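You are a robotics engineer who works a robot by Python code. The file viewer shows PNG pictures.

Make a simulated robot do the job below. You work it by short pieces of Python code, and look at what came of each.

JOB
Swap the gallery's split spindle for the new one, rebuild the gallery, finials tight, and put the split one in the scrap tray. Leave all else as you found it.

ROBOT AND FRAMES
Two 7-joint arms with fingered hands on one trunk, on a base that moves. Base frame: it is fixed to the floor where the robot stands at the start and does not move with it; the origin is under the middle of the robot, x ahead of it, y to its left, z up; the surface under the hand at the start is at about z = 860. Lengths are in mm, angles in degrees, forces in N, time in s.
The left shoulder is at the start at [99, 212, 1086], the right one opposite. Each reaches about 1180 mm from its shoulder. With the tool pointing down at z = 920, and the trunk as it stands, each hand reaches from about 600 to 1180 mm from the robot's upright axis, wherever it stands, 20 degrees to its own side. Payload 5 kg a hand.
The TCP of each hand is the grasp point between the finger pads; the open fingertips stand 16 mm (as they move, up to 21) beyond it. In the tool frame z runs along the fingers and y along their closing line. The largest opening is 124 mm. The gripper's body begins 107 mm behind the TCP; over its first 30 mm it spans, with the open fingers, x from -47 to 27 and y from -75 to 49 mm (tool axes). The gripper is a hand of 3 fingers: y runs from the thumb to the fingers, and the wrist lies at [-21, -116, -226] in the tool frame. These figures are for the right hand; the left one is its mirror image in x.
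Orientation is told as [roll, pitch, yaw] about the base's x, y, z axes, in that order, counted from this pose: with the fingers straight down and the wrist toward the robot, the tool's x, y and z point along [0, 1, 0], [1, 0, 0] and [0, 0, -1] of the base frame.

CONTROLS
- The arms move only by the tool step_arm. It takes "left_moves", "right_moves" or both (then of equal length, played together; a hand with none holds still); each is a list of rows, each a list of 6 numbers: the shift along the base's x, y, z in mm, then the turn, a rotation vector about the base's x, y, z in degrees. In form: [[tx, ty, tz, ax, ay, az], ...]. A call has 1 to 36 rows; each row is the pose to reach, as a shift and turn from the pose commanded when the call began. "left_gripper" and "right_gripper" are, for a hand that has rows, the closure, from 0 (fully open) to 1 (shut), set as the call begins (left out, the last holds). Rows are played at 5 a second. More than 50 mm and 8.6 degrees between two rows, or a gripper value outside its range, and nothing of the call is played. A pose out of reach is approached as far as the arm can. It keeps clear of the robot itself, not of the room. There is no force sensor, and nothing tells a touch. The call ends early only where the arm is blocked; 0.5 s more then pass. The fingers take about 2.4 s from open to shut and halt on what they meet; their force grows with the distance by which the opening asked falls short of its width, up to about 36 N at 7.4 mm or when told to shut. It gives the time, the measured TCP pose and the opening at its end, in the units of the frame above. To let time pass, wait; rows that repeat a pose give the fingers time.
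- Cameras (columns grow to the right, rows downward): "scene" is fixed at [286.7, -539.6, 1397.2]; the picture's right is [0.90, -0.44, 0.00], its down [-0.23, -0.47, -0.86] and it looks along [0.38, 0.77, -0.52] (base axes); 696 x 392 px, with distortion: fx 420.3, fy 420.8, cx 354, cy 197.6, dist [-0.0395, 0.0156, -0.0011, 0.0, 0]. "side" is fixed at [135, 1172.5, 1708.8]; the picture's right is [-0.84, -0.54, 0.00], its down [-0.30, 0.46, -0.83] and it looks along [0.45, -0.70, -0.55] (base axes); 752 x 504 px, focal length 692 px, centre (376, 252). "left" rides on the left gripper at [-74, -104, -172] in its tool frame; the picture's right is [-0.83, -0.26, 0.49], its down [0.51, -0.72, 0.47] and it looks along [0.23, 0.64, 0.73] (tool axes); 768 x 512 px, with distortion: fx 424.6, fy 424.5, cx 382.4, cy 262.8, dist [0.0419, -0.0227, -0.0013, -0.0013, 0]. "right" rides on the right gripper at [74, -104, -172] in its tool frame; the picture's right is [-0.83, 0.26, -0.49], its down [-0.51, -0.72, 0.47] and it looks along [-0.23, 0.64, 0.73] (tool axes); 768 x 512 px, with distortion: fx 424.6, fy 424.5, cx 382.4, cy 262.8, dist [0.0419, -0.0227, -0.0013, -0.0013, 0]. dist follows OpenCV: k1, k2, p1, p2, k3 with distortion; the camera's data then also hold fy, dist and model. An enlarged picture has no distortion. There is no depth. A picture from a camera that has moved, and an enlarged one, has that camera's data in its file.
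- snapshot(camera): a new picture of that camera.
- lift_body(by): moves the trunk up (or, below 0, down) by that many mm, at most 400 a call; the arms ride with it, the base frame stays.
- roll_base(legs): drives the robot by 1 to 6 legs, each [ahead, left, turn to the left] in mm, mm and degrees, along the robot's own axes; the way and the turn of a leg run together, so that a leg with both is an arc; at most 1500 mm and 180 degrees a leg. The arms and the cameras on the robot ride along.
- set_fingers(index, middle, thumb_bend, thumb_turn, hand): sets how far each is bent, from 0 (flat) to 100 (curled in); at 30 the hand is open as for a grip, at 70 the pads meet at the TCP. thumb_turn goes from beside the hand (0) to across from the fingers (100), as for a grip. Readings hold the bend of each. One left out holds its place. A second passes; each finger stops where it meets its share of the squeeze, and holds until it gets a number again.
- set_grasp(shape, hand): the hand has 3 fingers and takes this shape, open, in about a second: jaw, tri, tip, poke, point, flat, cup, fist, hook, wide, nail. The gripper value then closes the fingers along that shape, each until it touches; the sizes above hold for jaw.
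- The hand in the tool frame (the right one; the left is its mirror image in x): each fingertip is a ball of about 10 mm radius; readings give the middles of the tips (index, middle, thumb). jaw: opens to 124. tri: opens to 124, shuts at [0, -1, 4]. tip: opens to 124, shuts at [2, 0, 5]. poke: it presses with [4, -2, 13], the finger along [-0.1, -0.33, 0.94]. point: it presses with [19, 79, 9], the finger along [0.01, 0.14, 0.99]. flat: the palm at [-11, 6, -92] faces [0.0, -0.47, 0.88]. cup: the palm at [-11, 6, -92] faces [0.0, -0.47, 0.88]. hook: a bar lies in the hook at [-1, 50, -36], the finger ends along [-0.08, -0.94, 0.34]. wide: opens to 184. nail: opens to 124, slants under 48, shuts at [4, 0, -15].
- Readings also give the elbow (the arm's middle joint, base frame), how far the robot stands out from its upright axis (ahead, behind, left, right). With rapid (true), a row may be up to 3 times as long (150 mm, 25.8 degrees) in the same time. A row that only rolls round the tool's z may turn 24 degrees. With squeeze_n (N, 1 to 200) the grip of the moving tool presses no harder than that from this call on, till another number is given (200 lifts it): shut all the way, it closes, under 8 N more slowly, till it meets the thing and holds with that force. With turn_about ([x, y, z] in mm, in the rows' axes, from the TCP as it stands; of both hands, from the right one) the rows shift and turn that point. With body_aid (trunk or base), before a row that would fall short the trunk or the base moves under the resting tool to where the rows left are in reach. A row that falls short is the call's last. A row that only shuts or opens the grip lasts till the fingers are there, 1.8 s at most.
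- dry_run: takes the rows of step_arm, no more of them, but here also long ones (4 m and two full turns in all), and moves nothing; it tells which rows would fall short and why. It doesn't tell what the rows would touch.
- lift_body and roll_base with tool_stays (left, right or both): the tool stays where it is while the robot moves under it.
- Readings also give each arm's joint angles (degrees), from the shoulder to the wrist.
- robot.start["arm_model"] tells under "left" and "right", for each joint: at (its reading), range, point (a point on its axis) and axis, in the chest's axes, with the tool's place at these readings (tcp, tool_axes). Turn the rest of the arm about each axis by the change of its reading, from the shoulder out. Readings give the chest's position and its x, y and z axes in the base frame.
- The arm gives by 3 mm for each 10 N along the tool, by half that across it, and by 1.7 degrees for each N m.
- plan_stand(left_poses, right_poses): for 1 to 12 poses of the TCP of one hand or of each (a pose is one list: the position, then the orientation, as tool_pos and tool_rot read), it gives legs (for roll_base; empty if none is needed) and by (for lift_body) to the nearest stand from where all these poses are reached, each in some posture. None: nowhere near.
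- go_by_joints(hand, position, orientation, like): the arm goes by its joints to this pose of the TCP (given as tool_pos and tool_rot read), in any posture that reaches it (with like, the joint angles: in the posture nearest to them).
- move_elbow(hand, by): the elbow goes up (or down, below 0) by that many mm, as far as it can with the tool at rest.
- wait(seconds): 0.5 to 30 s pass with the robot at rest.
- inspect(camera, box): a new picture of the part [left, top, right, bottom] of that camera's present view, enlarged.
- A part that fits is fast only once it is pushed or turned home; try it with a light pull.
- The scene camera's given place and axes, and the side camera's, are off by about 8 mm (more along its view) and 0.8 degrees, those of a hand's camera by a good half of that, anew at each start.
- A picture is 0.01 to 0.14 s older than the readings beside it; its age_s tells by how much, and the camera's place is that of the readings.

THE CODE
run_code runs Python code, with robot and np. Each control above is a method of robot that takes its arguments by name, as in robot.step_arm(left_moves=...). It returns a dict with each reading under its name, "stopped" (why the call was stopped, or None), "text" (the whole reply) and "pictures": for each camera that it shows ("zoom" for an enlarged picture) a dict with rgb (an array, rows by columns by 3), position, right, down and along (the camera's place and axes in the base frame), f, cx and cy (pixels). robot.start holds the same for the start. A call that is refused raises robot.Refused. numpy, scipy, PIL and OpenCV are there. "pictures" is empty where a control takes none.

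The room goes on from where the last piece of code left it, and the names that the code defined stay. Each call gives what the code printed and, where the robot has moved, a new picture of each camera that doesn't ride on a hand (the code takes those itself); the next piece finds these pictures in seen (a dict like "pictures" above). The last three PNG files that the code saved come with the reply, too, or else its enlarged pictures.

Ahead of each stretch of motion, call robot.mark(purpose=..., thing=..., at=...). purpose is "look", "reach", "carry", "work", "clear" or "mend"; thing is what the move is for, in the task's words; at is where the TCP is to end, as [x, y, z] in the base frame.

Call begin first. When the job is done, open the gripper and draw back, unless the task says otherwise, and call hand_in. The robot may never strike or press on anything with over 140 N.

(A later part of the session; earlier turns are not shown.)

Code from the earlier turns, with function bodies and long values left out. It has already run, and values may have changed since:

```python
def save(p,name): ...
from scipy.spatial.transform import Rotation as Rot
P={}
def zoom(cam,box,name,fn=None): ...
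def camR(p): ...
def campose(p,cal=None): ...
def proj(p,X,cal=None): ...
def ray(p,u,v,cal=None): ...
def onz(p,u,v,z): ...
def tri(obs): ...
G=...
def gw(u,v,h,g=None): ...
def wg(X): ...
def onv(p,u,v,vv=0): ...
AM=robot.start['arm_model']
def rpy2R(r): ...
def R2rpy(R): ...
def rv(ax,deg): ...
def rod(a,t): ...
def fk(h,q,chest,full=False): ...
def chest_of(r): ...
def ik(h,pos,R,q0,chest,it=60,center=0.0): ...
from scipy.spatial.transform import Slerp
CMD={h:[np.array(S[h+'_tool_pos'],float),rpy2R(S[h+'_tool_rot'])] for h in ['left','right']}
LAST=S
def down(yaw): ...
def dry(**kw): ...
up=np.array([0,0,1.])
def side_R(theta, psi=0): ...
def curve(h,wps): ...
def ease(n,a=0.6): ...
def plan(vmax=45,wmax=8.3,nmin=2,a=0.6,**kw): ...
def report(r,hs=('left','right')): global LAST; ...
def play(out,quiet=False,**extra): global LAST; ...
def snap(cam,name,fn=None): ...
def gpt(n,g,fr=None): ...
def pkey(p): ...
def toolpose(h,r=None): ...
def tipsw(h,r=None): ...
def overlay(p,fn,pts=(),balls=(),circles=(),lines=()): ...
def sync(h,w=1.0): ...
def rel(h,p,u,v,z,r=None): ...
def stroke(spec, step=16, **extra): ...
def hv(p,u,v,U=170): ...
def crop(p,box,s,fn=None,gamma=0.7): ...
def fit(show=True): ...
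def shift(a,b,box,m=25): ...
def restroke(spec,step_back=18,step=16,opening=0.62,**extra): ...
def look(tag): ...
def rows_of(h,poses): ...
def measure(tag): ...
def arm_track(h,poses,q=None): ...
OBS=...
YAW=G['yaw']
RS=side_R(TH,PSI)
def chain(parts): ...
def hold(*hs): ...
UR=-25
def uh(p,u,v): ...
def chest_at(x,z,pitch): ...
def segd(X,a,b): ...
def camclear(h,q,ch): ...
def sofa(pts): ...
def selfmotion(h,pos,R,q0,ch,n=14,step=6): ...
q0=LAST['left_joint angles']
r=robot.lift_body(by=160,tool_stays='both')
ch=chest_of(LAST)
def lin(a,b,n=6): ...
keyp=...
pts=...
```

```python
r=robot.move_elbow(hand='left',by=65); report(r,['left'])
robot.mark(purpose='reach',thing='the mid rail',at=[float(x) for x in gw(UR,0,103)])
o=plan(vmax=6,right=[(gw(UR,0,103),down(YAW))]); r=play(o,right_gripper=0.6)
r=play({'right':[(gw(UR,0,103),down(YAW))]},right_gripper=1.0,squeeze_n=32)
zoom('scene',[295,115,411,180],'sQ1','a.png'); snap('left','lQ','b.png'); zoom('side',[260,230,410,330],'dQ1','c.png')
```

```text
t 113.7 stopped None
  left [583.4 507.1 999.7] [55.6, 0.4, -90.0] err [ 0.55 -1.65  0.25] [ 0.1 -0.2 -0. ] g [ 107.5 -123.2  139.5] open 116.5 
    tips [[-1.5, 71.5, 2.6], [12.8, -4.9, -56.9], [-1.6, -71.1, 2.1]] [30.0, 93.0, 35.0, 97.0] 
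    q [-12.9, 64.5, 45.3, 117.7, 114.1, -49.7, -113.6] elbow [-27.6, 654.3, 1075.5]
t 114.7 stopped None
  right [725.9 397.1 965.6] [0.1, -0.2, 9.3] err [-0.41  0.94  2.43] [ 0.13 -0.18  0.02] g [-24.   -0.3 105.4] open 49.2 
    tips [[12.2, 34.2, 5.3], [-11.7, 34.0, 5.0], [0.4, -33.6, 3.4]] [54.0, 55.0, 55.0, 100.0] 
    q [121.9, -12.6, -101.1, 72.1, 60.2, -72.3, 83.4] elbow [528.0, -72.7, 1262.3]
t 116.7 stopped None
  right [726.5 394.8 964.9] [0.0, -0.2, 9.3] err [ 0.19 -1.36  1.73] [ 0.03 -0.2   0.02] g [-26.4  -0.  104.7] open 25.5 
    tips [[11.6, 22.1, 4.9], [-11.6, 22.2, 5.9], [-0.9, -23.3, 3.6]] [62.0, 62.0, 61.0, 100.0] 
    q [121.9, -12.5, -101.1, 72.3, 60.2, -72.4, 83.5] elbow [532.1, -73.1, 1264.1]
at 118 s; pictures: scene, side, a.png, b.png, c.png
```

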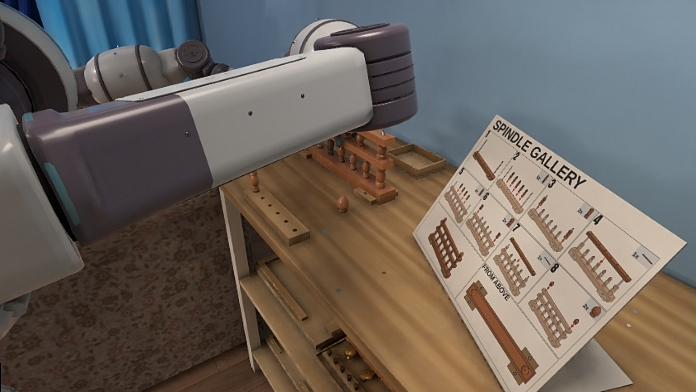

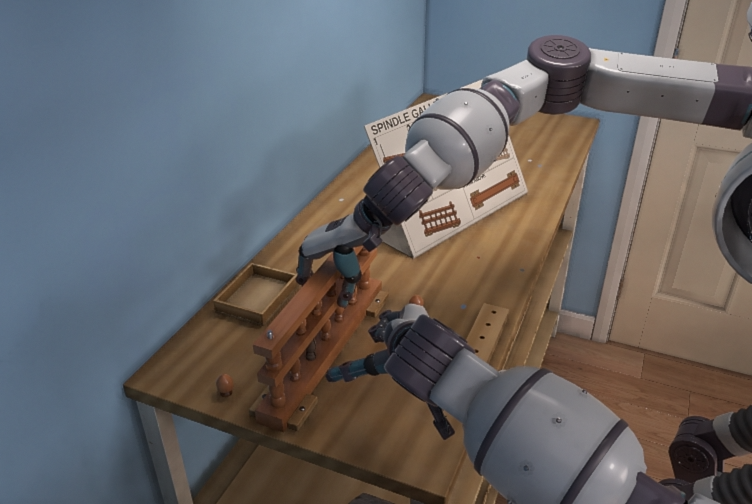

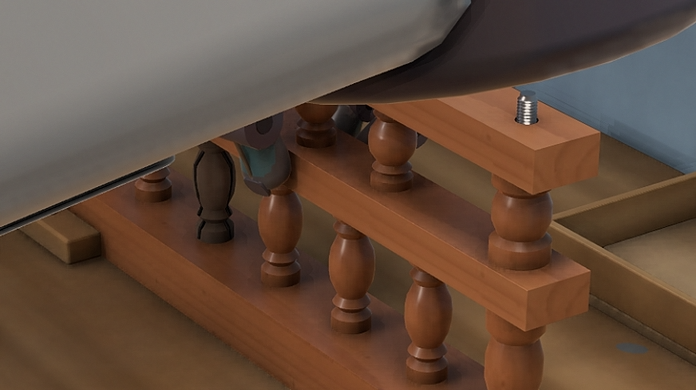

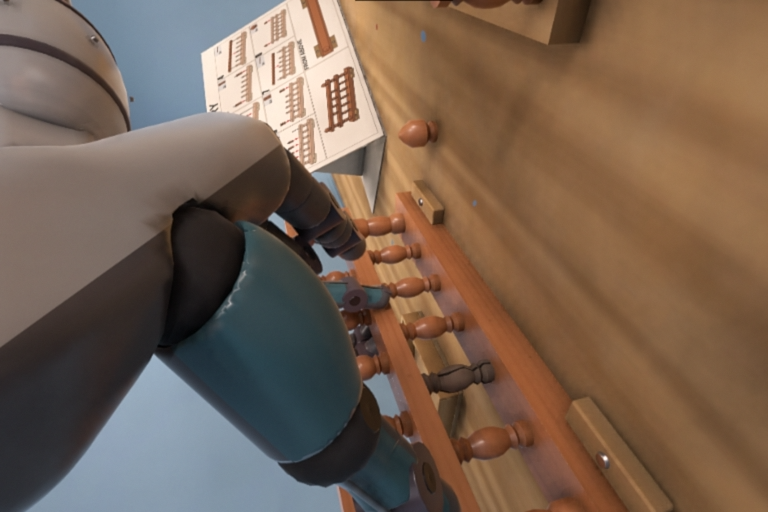

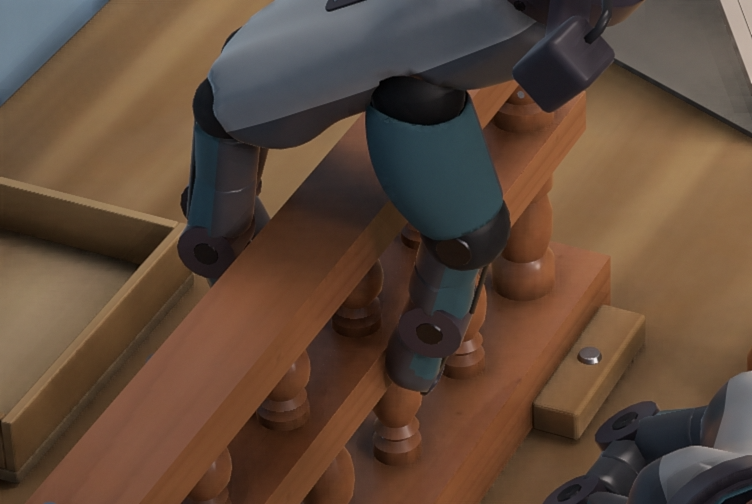

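```python
RG=CMD['right'][0].copy()
robot.mark(purpose='work',thing='raise the mid rail along the rods',at=[float(x) for x in RG+up*29])
o=plan(vmax=3.5,right=[(RG+up*13,down(YAW))]); r=play(o)
zoom('scene',[295,115,411,180],'sR1','a.png'); zoom('left',[340,190,640,512],'lR1','b.png'); zoom('side',[230,310,380,410],'dR1','c.png')
```

```text
t 119.0 stopped None
  right [726.7 395.8 978.6] [-0.1, -0.2, 9.3] err [ 0.39 -0.36  2.43] [-0.07 -0.21  0.02] g [-25.4   0.3 118.4] open 25.5 
    tips [[11.6, 22.1, 4.9], [-11.6, 22.2, 5.9], [-0.9, -23.3, 3.6]] [62.0, 62.0, 61.0, 100.0] 
    q [117.8, -11.8, -94.2, 72.4, 54.7, -77.6, 80.1] elbow [535.8, -78.8, 1234.2]
at 120 s; pictures: scene, side, a.png, b.png, c.png
```

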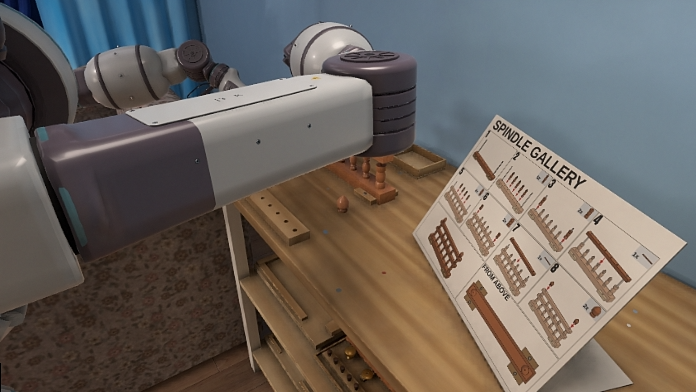

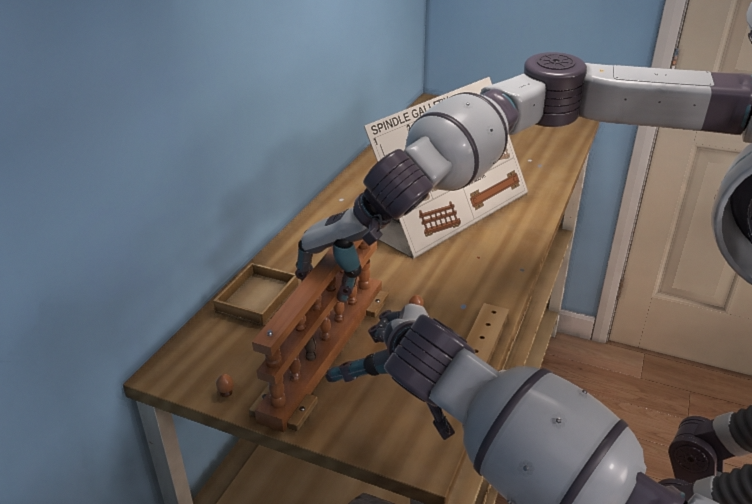

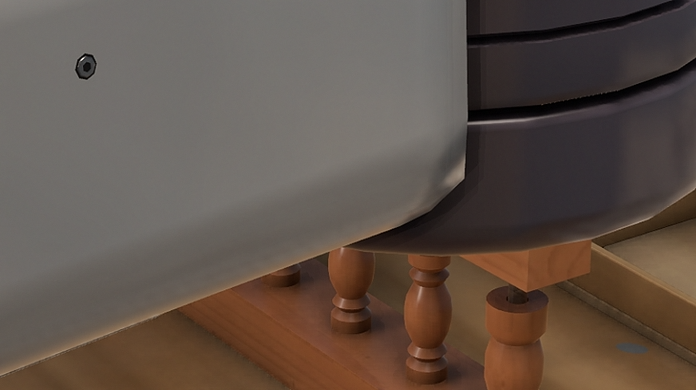

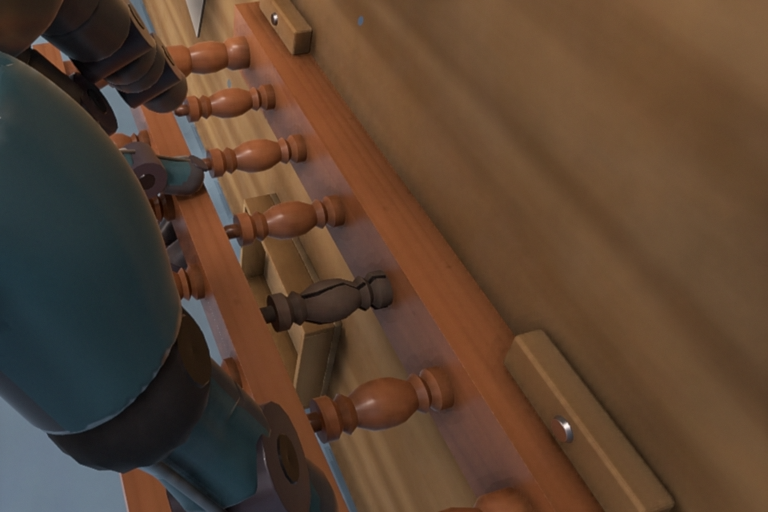

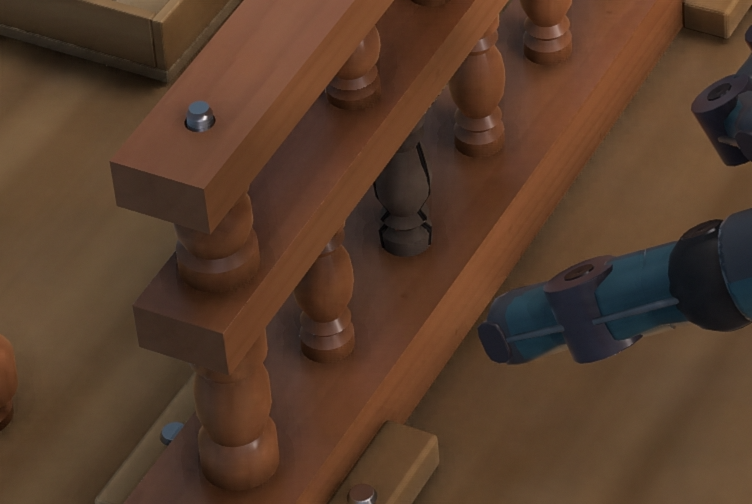

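```python
def hgt(p,u,v,vv): return onv(P[p],u,v,vv)
print('L end mid tf',hgt('dR1',223,336,-15.8),'bf',hgt('dR1',227,375,-15.8),'top tf',hgt('dR1',204,191,-15.8))
print('R end mid bf',hgt('sR1',528,293,-15.8),'bb',hgt('sR1',590,273,15.8))
snap('right','rR','a.png'); zoom('side',[330,200,420,300],'dR2','b.png'); zoom('left',[340,200,480,340],'lR2','c.png')
```

```text
L end mid tf [193.41 -15.8  111.1 ] bf [193.71 -15.8   95.19] top tf [194.43 -15.8  169.74]
R end mid bf [-194.72  -15.8   106.68] bb [-194.16   15.8   106.42]
at 123 s; pictures: a.png, b.png, c.png
```

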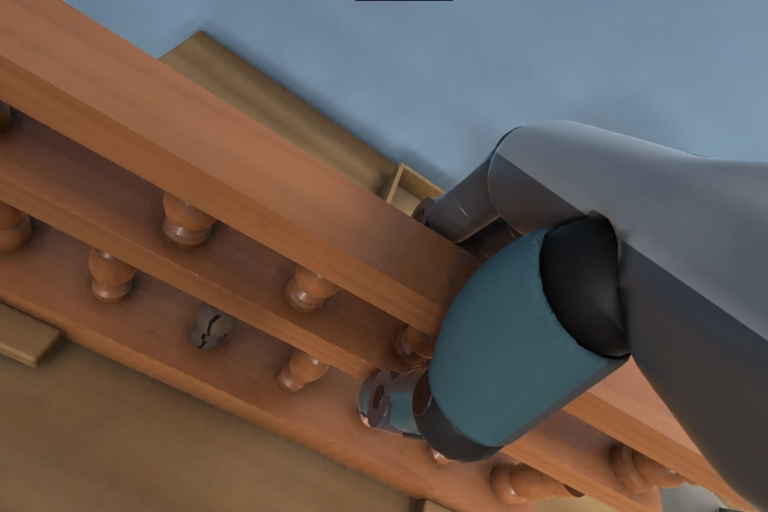

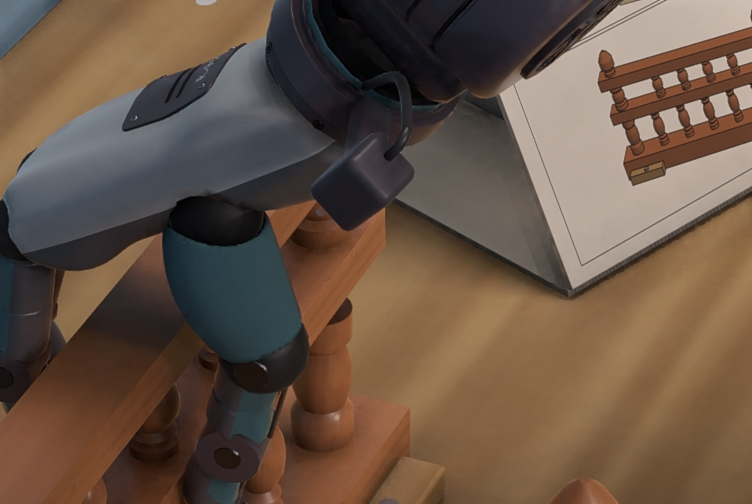

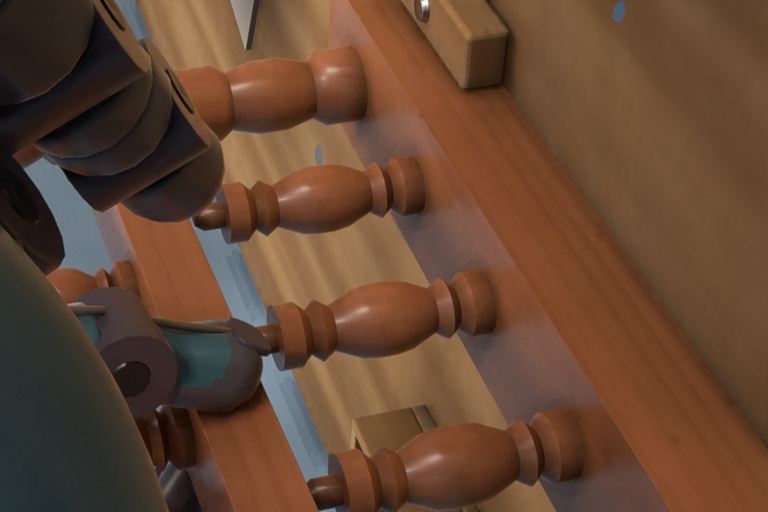

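```python
zoom('side',[230,310,380,410],'dR3'); print('creep',shift('dR1','dR3',(105,150,240,240)),shift('dR1','dR3',(125,300,240,380)))
VV=gw(0,1,0)-gw(0,0,0); UU=gw(1,0,0)-gw(0,0,0)
o=plan(vmax=4,right=[(RG+up*22,rv(VV,1.8)@down(YAW)),(RG+up*29.5,rv(VV,1.8)@down(YAW))]); r=play(o)
zoom('side',[230,300,380,400],'dS1','a.png'); zoom('left',[340,190,640,512],'lS1','b.png'); zoom('side',[330,200,420,300],'dS2','c.png')
```

```text
creep (0.1, 0.1, 0.99) (-0.1, 0.2, 0.99)
t 126.3 stopped None
  right [726.6 395.9 993.2] [1.4, -0.2, 9.7] err [ 0.29 -0.26  0.53] [-0.36 -0.26  0.42] g [-25.3   0.2 133. ] open 25.5 
    tips [[13.1, 22.0, 4.2], [-11.9, 22.5, 4.0], [0.8, -24.1, 3.8]] [62.0, 62.0, 61.0, 100.0] 
    q [118.2, -11.0, -92.7, 73.2, 55.2, -77.6, 79.8] elbow [536.5, -83.5, 1234.6]
at 127 s; pictures: scene, side, a.png, b.png, c.png
```

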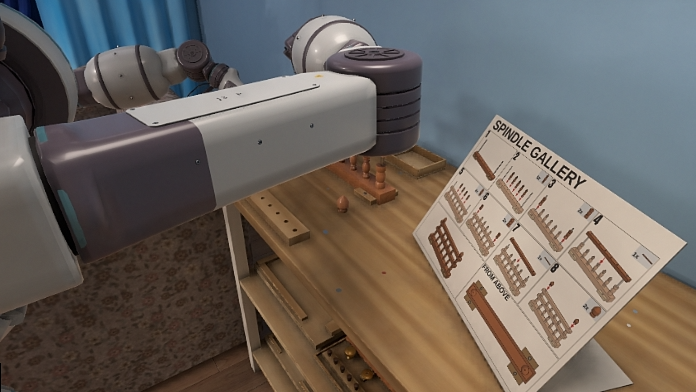

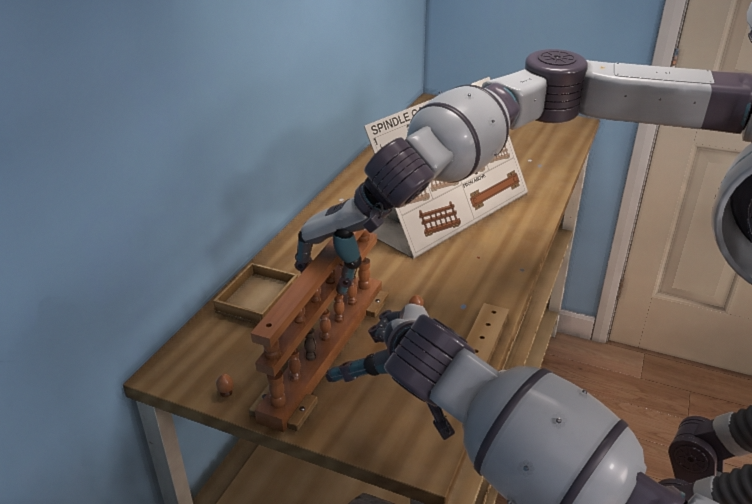

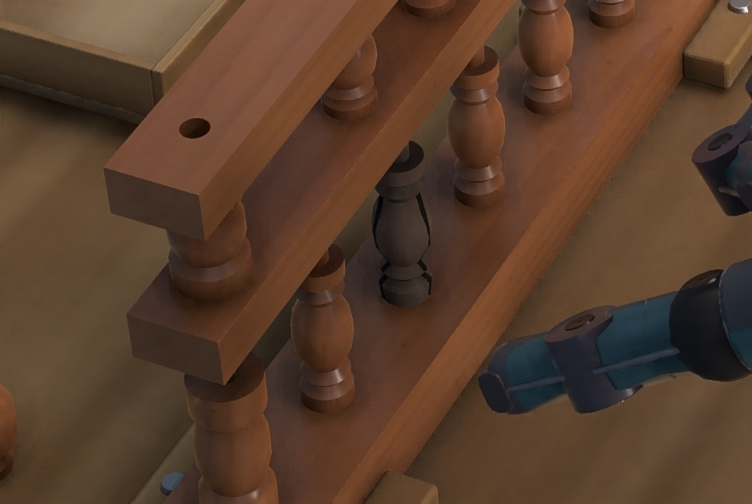

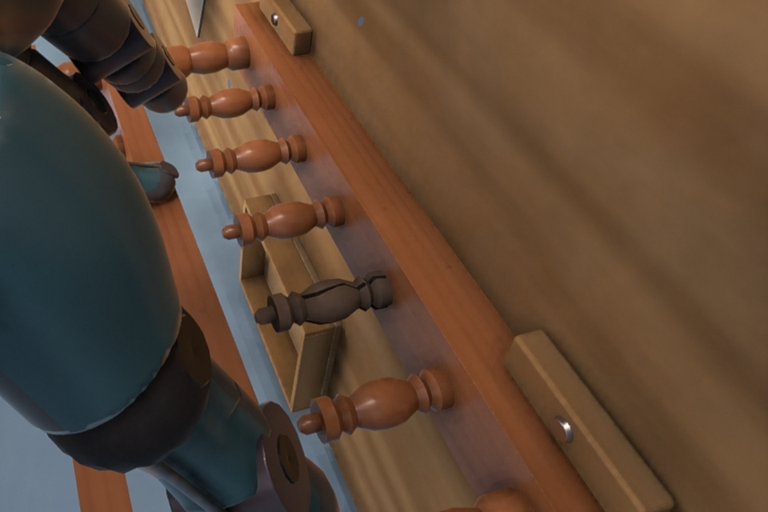

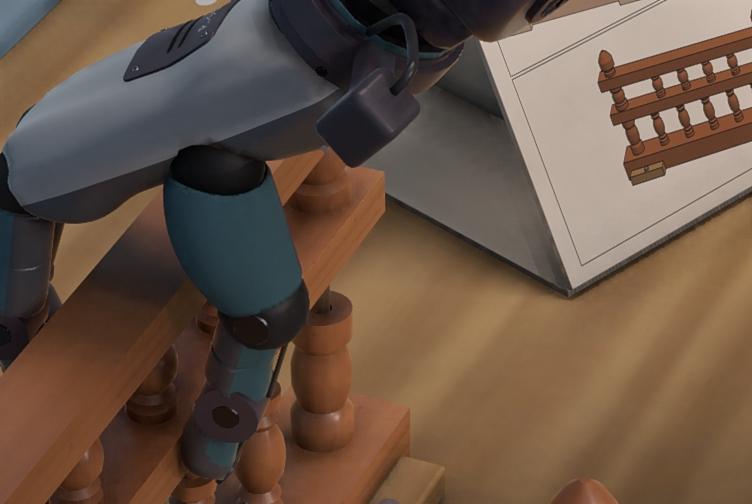

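```python
print('L end mid tf',hgt('dS1',218,342,-15.8),'bf',hgt('dS1',222,382,-15.8),'top tf',hgt('dS1',198,196,-15.8))
print('R end mid tf',hgt('dS2',385,172,-15.8),'bf',hgt('dS2',385,210,-15.8))
zoom('left',[390,300,540,400],'lS2','a.png'); zoom('left',[380,170,500,250],'lS3','b.png'); zoom('left',[430,390,640,512],'lS4','c.png')
```

```text
L end mid tf [193.33 -15.8  129.  ] bf [193.68 -15.8  113.02] top tf [194.77 -15.8  187.25]
R end mid tf [-197.25  -15.8   138.82] bf [-197.09  -15.8   121.71]
at 130 s; pictures: a.png, b.png, c.png
```

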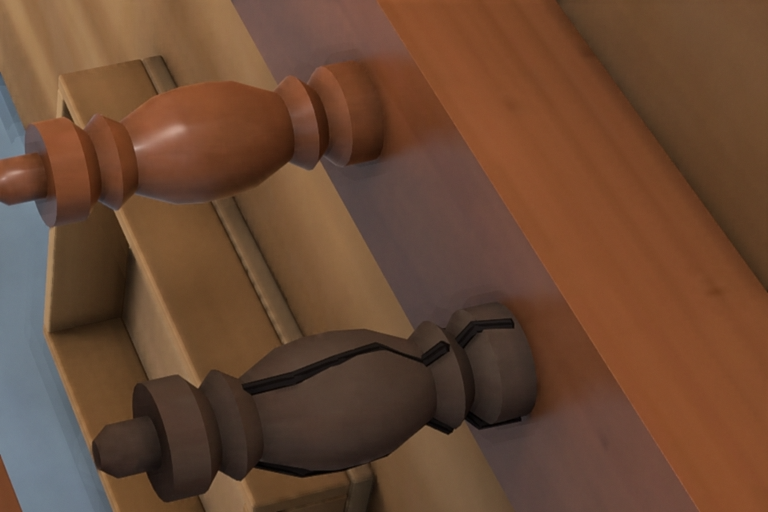

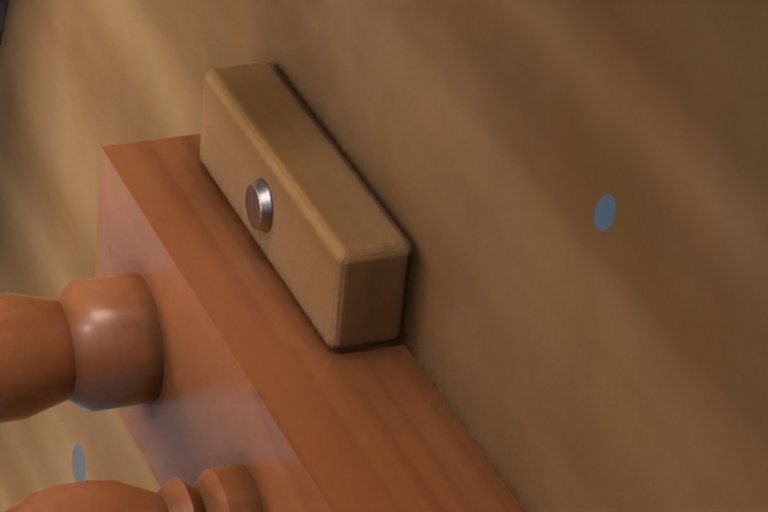

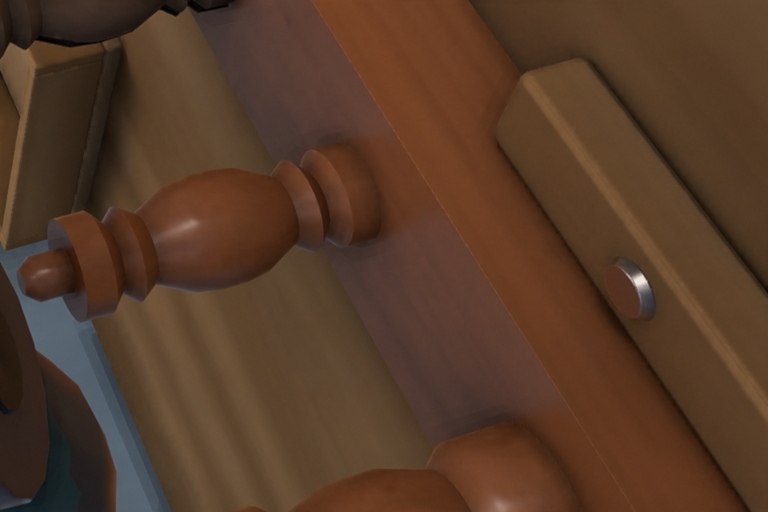

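```python
print(proj(P['lS3'],gpt('spot2',G)),proj(P['lS3'],gpt('T s3',G)))
OBS+=[('lS3','base R tf',103,147),('lS3','scrR',255,207),('lS3','spot1',605,212),('lS3','spot2',78,463),('lS4','scrL',622,291)]
fit()
YAW=G['yaw']
PROF=[(0,9.3),(6,9.3),(11,9),(30.5,10.5),(50,9),(55,9.3),(61,9.3),(71,1.5)]
def sp_circles(B): return [(B+up*h,r) for h,r in PROF]
overlay(P['lS2'],'a.png',circles=sp_circles(gw(56,0,G['Hb']))+sp_circles(gw(0,0,G['Hb'])))
overlay(P['dS1'],'b.png',circles=sp_circles(gw(56,0,G['Hb']))+sp_circles(gw(0,0,G['Hb'])))
overlay(P['lA3'],'c.png',circles=sp_circles(gw(G['ru'],G['rv'],G['rh']))+[(gpt('hole %d'%k,G),5) for k in range(1,6)])
```

```text
[[ 79.27 461.68]] [[ 358.78 1030.38]]
x=722.28(0.4) y=420.86(0.3) z=859.76(0.7) yaw=9.25(0.1) Lb=199.46(0.3) Wb=24.82(0.1) Hb=29.02(0.2) Lr=194.45(0.3) Wr=15.82(0.1) m0=89.97(0.3) m1=107.14(0.3) t0=147.87(0.4) t1=165.54(0.4) rod=169.43(0.3) fin=205.75(0.4) su=154.75(0.2) sv=35.11(0.1) sz=15.14(0.2) s1x=648.85(0.5) s1y=346.18(0.5) s2x=888.75(0.7) s2y=150.13(0.7) ru=-2.00(0.6) rv=-255.62(0.5) rh=20.06(0.4) rp=39.94(0.2) rs=0.00(0.1) tu=0.02(0.1) tv=-0.02(0.1) ty=0.02(0.1) mu=-0.01(0.1) mv=-0.01(0.1) my=0.03(0.1)
{'scene': array([-3.85, -8.17, 10.48,  0.24,  0.42, -0.55]), 'side': array([ 4.62,  1.14,  1.45, -0.23,  0.14,  0.39]), 'left': array([-2.02,  4.05,  3.37,  0.03, -0.01,  0.23]), 'right': array([-4.37,  1.33,  3.75,  0.12,  0.24,  0.42])}
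{'T big': array([569.3 , 173.11]), 'T s3': array([864.39, 342.39]), 'F foot': array([919.57,  41.29, 864.47]), 'F newtip': array([470.25, 377.9 , 948.75])}
l1 true-read (world) [0.04 0.11 1.06] [-0.02 -0.03  0.04]
r1 true-read (world) [-0.06 -0.12  0.12] [-0.05 -0.03  0.02]
lA1 true-read (world) [-0.33  0.32  0.14] [ 0.03  0.1  -0.05]
rA1 true-read (world) [0.06 0.11 0.33] [ 0.05 -0.05  0.01]
lB1 true-read (world) [0.51 0.21 0.14] [0.05 0.   0.02]
rB1 true-read (world) [-0.32  0.22 -0.5 ] [-0.01  0.03 -0.06]
lD1 true-read (world) [-0.28  0.28  0.1 ] [ 0.04  0.04 -0.02]
lE1 true-read (world) [-0.08  0.45 -0.28] [ 0.05  0.05 -0.01]
rE1 true-read (world) [ 0.58 -0.49 -0.37] [ 0.02 -0.01 -0.01]
lM1 true-read (world) [-0.84 -0.31 -0.6 ] [ 0.   -0.08 -0.01]
rM1 true-read (world) [ 0.49 -0.42 -0.35] [ 0.01  0.04 -0.04]
lS3 true-read (world) [ 0.21 -0.51  0.16] [ 0.03  0.03 -0.04]
rms 0.8169173727882538 extra [ 0.66  1.43  0.    1.86 -0.11 -1.06 -0.5  -1.41]
('l1', 'base L bf', 268, 505) [3.04 2.33]
('r1', 'base R tf', 318, 436) [-0.91  2.79]
('l1', 'fin L', 62, 56) [-2.99 -0.74]
('rE1', 'top R tf', 346, 341) [2.82 0.  ]
at 130 s; pictures: a.png, b.png, c.png
```

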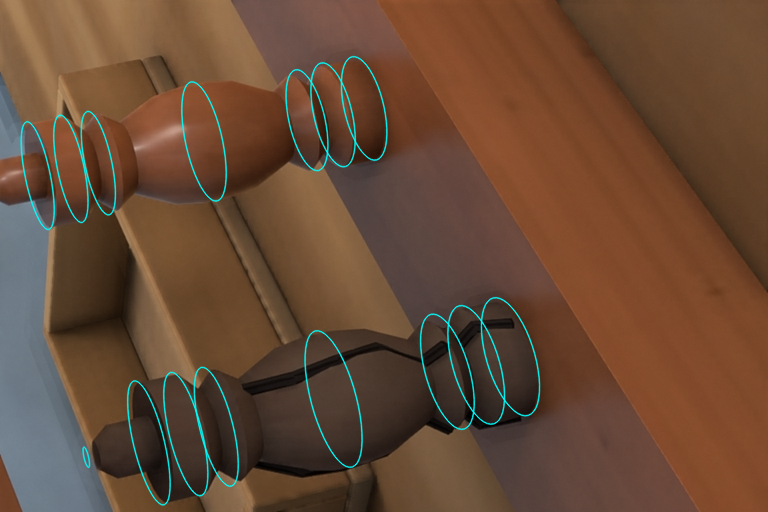

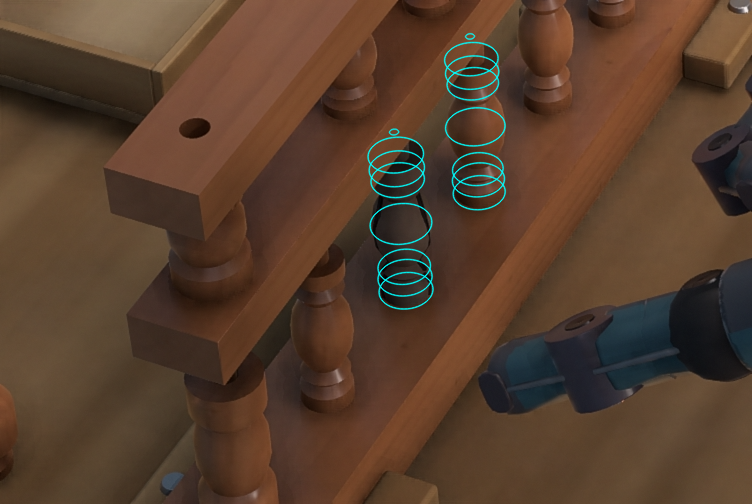

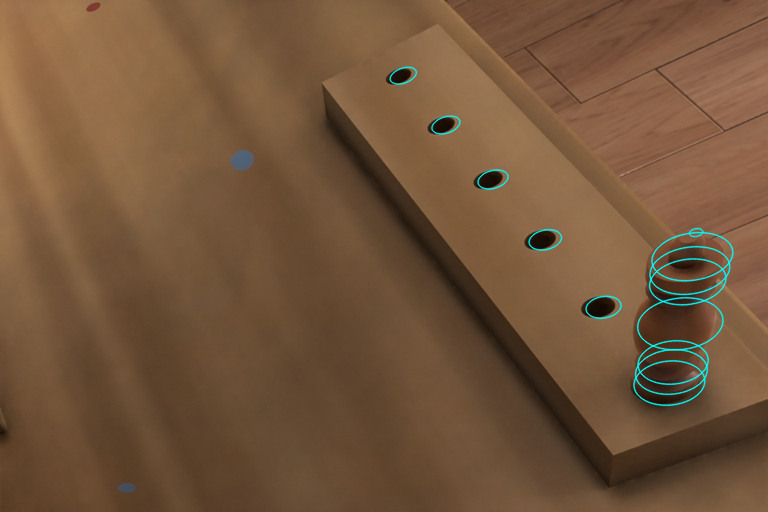

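```python
def intool(h,p,u,v,axis,val,pose=None):
    o,w=ray(P[p],u,v); t,R=pose or toolpose(h); a=(o-t)@R; b=w@R; return a+b*(val-a[axis])/b[axis]
print('PIP',intool('left','dP1',421,122,0,24),'DIP',intool('left','dP1',369,193,0,24),'thumb knuckle',intool('left','dP1',229,372,0,11))
print('MCP',intool('left','dP1',505,120,0,13))
zoom('side',[330,290,480,440],'dS3','a.png')
t,R=toolpose('left')
overlay(P['dS3'],'a.png',balls=[(X,9) for X in tipsw('left')]+[(t+R@np.array([-74,-104,-172.]),5)],pts=[t])
```

```text
PIP [ 24.    45.4  -29.23] DIP [ 24.     1.89 -40.29] thumb knuckle [ 11.   -69.3  -29.53]
MCP [ 13.    57.79 -49.1 ]
at 132 s; pictures: a.png
```

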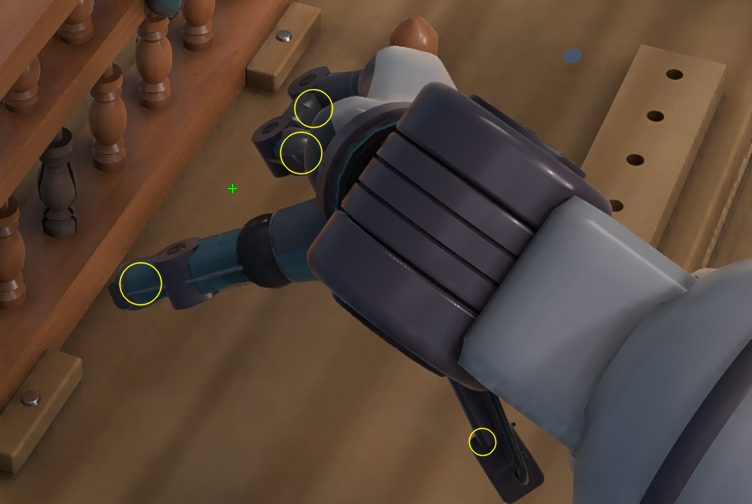

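```python
RS=side_R(20,0); GOFF=np.array([-1.5,0,4.5])
def grip_at(B,R,back=0): return B-R@GOFF-R[:,2]*back
BEL=gw(56,0,G['Hb']+30)
pre=grip_at(BEL,RS,50)
out=plan(vmax=22,left=[(gw(72,-90,100),side_R(25,-3)),(pre,RS)],right=[(RG+up*31.5,rv(VV,3.2)@down(YAW))])
test=out['left']+lin((pre,RS),(grip_at(BEL,RS),RS))+lin((grip_at(BEL,RS),RS),(gw(50,-90,110),RS))+lin((gw(50,-90,110),RS),(gw(-82,-255.5,75),side_R(20,-20)))+lin((gw(-82,-255.5,75),side_R(20,-20)),(gw(-82,-255.5,50),side_R(20,-20)),2)+lin((gw(-82,-255.5,50),side_R(20,-20)),(gw(-66,-300,65),side_R(20,-20)),2)+lin((gw(-66,-300,65),side_R(20,-20)),(gw(-2,-255.5,50),side_R(20,-20)),2)
for i,(q,e,pts) in enumerate(arm_track('left',test)):
    if i%3==0 or i>len(test)-8: print(i,wg(test[i][0]).round(0),q.round(0),round(e,1),wg(pts[3]).round(0),wg(pts[5]).round(0),round(sofa(pts)))
dry(left=test[:36])
```

```text
0 [ 102. -120.  133.] [ -13.   64.   44.  118.  113.  -46. -114.] 0.0 [ 351. -704.  219.] [ 242. -279.  275.] 82
3 [ 71. -89.  99.] [ -10.   65.   32.  120.  107.  -28. -116.] 0.0 [ 347. -695.  207.] [ 197. -278.  213.] 65
6 [ 56. -51.  79.] [  -3.   67.   19.  118.  105.  -17. -117.] 0.0 [ 348. -660.  208.] [ 172. -255.  176.] 55
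9 [ 56. -27.  71.] [   4.   68.   12.  114.  106.  -17. -119.] 0.0 [ 345. -638.  203.] [ 172. -232.  168.] 49
12 [56. -4. 62.] [  12.   68.    5.  111.  107.  -18. -121.] 0.0 [ 338. -617.  192.] [ 172. -208.  159.] 40
15 [ 53. -47.  86.] [  -3.   70.   19.  118.  105.  -16. -116.] 0.0 [ 353. -652.  223.] [ 169. -251.  183.] 67
18 [ 50. -90. 110.] [ -15.   67.   32.  124.  100.  -17. -110.] 0.0 [ 355. -694.  230.] [ 166. -295.  207.] 80
21 [ -16. -173.   92.] [ -17.   58.   32.  132.  105.  -26. -123.] 0.0 [ 333. -750.  186.] [ 134. -354.  190.] 48
24 [ -82. -256.   75.] [ -20.   52.   30.  139.  108.  -32. -133.] 0.0 [ 313. -795.  166.] [  97. -408.  172.] 32
25 [ -82. -256.   62.] [ -20.   52.   28.  138.  108.  -32. -134.] 0.0 [ 310. -797.  160.] [  97. -408.  160.] 27
26 [ -82. -256.   50.] [ -19.   51.   26.  137.  108.  -32. -136.] 0.0 [ 306. -798.  154.] [  97. -408.  147.] 21
27 [ -74. -278.   58.] [ -23.   48.   31.  139.  110.  -34. -138.] 0.0 [ 297. -830.  157.] [ 105. -430.  155.] 27
28 [ -66. -300.   65.] [ -26.   45.   35.  141.  111.  -37. -140.] 0.0 [ 285. -861.  160.] [ 113. -453.  162.] 33
29 [ -34. -278.   58.] [ -24.   45.   36.  136.  116.  -41. -143.] 0.0 [ 285. -851.  151.] [ 145. -430.  155.] 23
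30 [  -2. -255.   50.] [ -21.   46.   37.  131.  119.  -44. -146.] 0.0 [ 286. -837.  143.] [ 177. -408.  147.] 12
every row is in reach
left fingertips at the last pose, as now bent (base frame): [[460.0, 307.0, 909.0], [424.0, 390.0, 943.0], [486.0, 447.0, 910.0]]
at 134 s; pictures: scene, side
```

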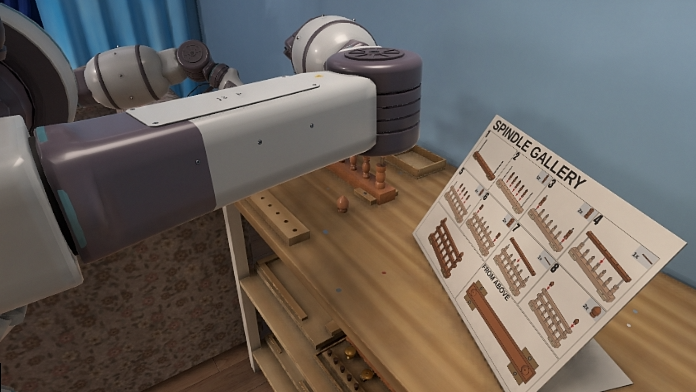

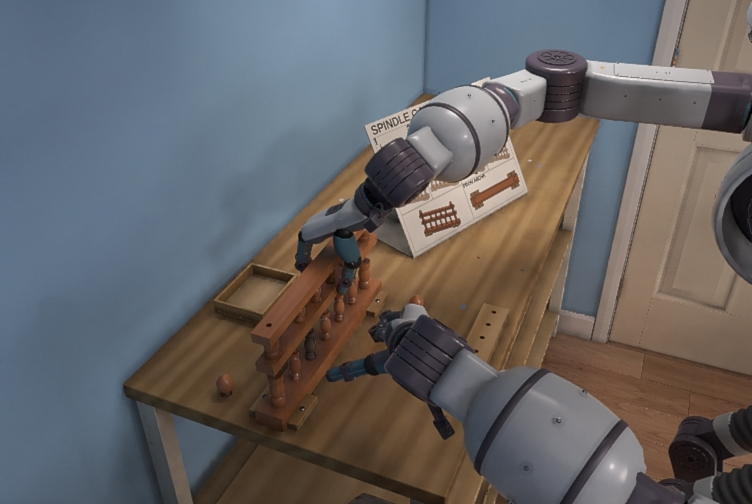

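```python
def lrep():
    pts=fk('left',LAST['left_joint angles'],chest_of(LAST),True)[2]; print('  left elbow',wg(pts[3]).round(0),'sofa',round(sofa(pts)),'chest',LAST['chest position'])
robot.mark(purpose='reach',thing='the split spindle',at=[float(x) for x in grip_at(BEL,RS)])
r=play(out,left_gripper=0.72); lrep()
p=zoom('left',[330,230,600,460],'lT1'); overlay(p,'a.png',circles=sp_circles(gw(56,0,G['Hb'])),balls=[(X,9) for X in tipsw('left')])
p=zoom('side',[230,290,410,410],'dT1','b.png'); zoom('side',[330,200,420,300],'dT2','c.png')
```

```text
t 136.3 stopped None
  left [664.6 467.3 939.8] [70.0, 0.0, -80.5] err [ 1.36 -0.68  0.97] [ 0.   -0.    0.25] g [ 55.1 -49.5  80. ] open 38.0 
    tips [[-1.1, 27.8, 5.0], [13.4, -3.7, -56.2], [0.0, -30.1, 3.1]] [58.0, 93.0, 57.0, 100.0] 
    q [-2.8, 67.5, 19.6, 118.1, 102.8, -17.4, -115.3] elbow [13.5, 658.5, 1068.1]
  right [725.5 397.4 995.1] [3.0, -0.2, 9.6] err [-0.81  1.24  0.43] [-0.16 -0.23  0.35] g [-23.7  -0.6 135.3] open 25.5 
    tips [[13.1, 22.0, 4.2], [-11.1, 21.8, 3.7], [0.8, -24.1, 3.8]] [62.0, 62.0, 61.0, 100.0] 
    q [118.2, -10.2, -91.9, 74.1, 55.0, -77.0, 80.6] elbow [536.8, -95.6, 1232.5]
  left elbow [ 348. -659.  205.] sofa 53 chest [56.3, 0.2, 1239.6]
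at 136 s; pictures: scene, side, a.png, b.png, c.png
```

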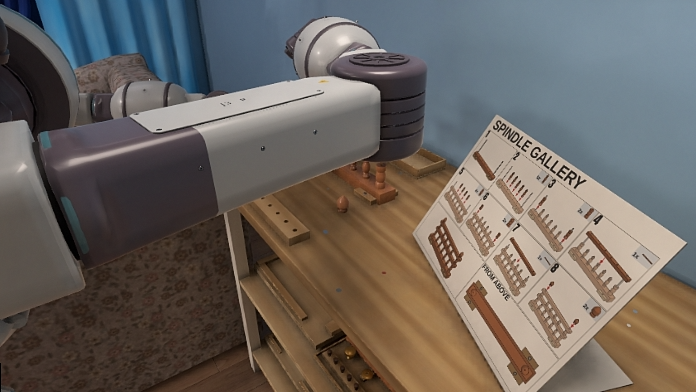

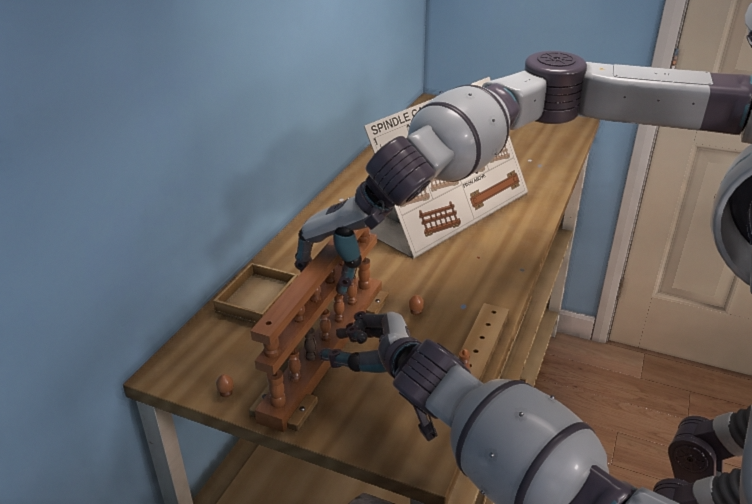

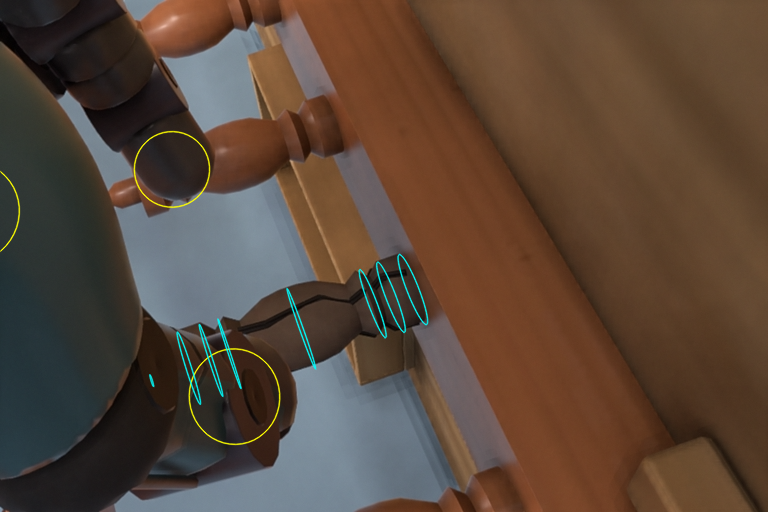

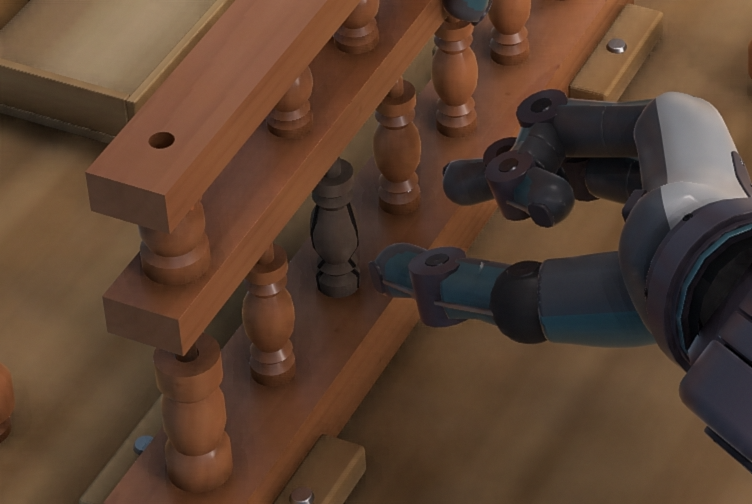

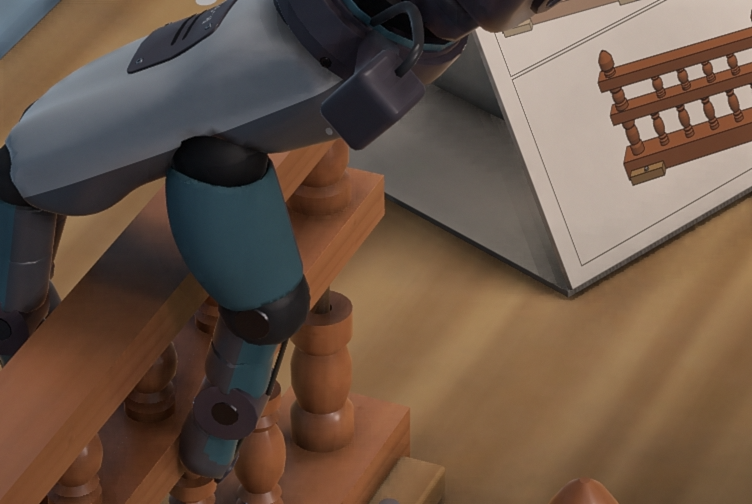

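```python
print('L end',hgt('dT1',180,319,-15.8),'R end',hgt('dT2',384,176,-15.8))
GOFF=np.array([-0.7,-0.8,4.2]); sync('left',0.6)
o=plan(vmax=14,left=[(grip_at(BEL,RS),RS)]); r=play(o,left_gripper=0.76); lrep()
p=zoom('left',[330,250,510,430],'lU1'); overlay(p,'a.png',circles=sp_circles(gw(56,0,G['Hb'])),balls=[(X,9) for X in tipsw('left')])
p=zoom('side',[270,300,396,384],'dU1','b.png')
print([wg(X) for X in tipsw('left')])
```

```text
L end [193.84 -15.8  133.5 ] R end [-196.32  -15.8   137.78]
t 138.2 stopped None
  left [709.6 473.8 920.5] [69.9, 0.1, -80.7] err [-0.15 -0.95 -0.38] [0.08 0.11 0.05] g [54.3 -4.  60.7] open 29.1 
    tips [[-0.5, 24.5, 4.6], [13.0, -3.5, -56.4], [-0.2, -25.7, 5.0]] [60.0, 93.0, 61.0, 100.0] 
    q [11.9, 67.2, 6.0, 111.2, 105.2, -18.5, -119.1] elbow [55.5, 653.9, 1048.6]
  left elbow [ 337. -619.  187.] sofa 36 chest [55.3, -0.6, 1240.5]
[array([29.8 ,  0.17, 58.64]), array([ 57.69, -52.5 ,  92.33]), array([80.  ,  0.6 , 58.88])]
at 138 s; pictures: scene, side, a.png, b.png
```

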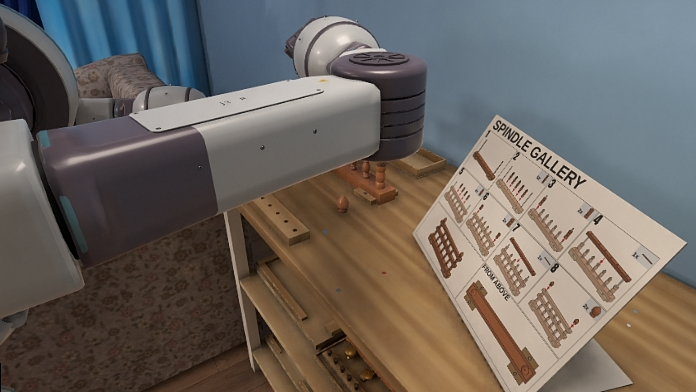

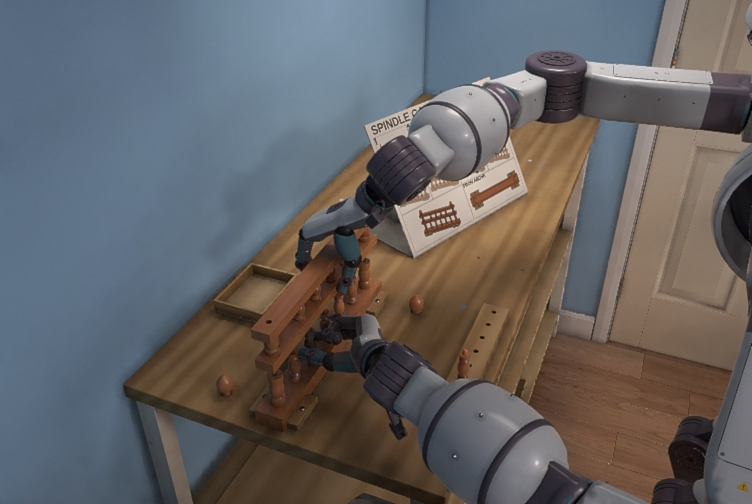

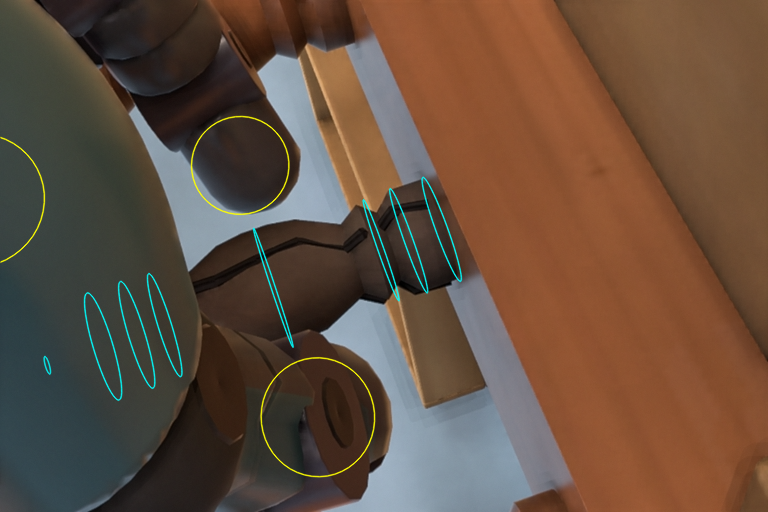

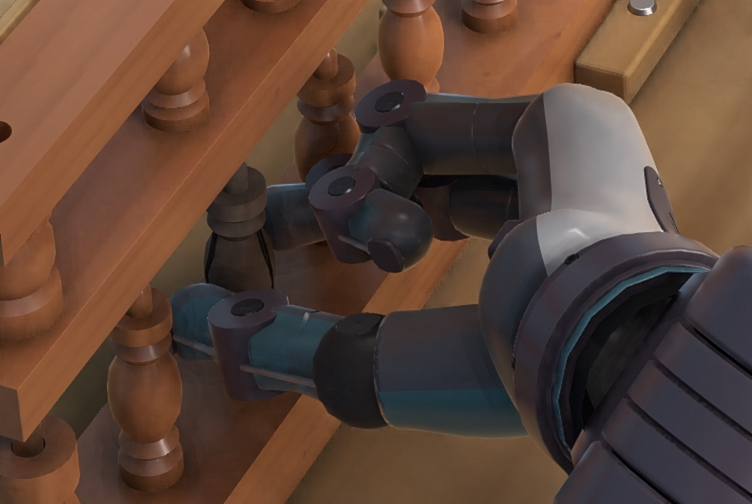

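```python
GP=grip_at(BEL,RS)+UU*0.5
robot.mark(purpose='work',thing='pull the split spindle out of the base',at=[float(x) for x in GP+up*14])
r=play({'left':[(GP,RS)]},left_gripper=1.0,squeeze_n=14)
zoom('left',[330,250,510,430],'lV0')
o=plan(vmax=5,left=[(GP+up*14,RS)]); r=play(o); lrep()
p=zoom('left',[330,250,510,430],'lV1','a.png')
p=zoom('side',[270,300,396,384],'dV1','b.png'); zoom('right',[130,250,330,383],'rV1','c.png')
```

```text
t 139.5 stopped None
  left [709.1 476.5 921.6] [70.0, 0.0, -80.7] err [-0.57  1.26  0.72] [-0.    0.    0.05] g [57.  -4.1 61.8] open 17.4 
    tips [[-3.4, 18.3, 4.5], [13.2, -5.4, -60.2], [0.3, -17.0, 3.1]] [64.0, 95.0, 65.0, 100.0] 
    q [11.7, 67.0, 6.4, 111.1, 105.4, -18.8, -119.5] elbow [57.2, 652.5, 1046.2]
t 141.7 stopped None
  left [709.4 473.5 934.8] [69.9, 0.0, -80.7] err [-0.27 -1.74 -0.08] [-0.02  0.1   0.05] g [54.  -4.2 75. ] open 17.1 
    tips [[-3.4, 18.3, 4.5], [13.1, -2.7, -70.0], [0.3, -17.0, 3.1]] [64.0, 100.0, 65.0, 100.0] 
    q [10.6, 69.0, 7.7, 112.3, 105.1, -18.0, -117.1] elbow [56.9, 662.1, 1061.8]
  left elbow [ 343. -617.  201.] sofa 50 chest [56.5, -0.1, 1239.7]
at 142 s; pictures: scene, side, a.png, b.png, c.png
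```

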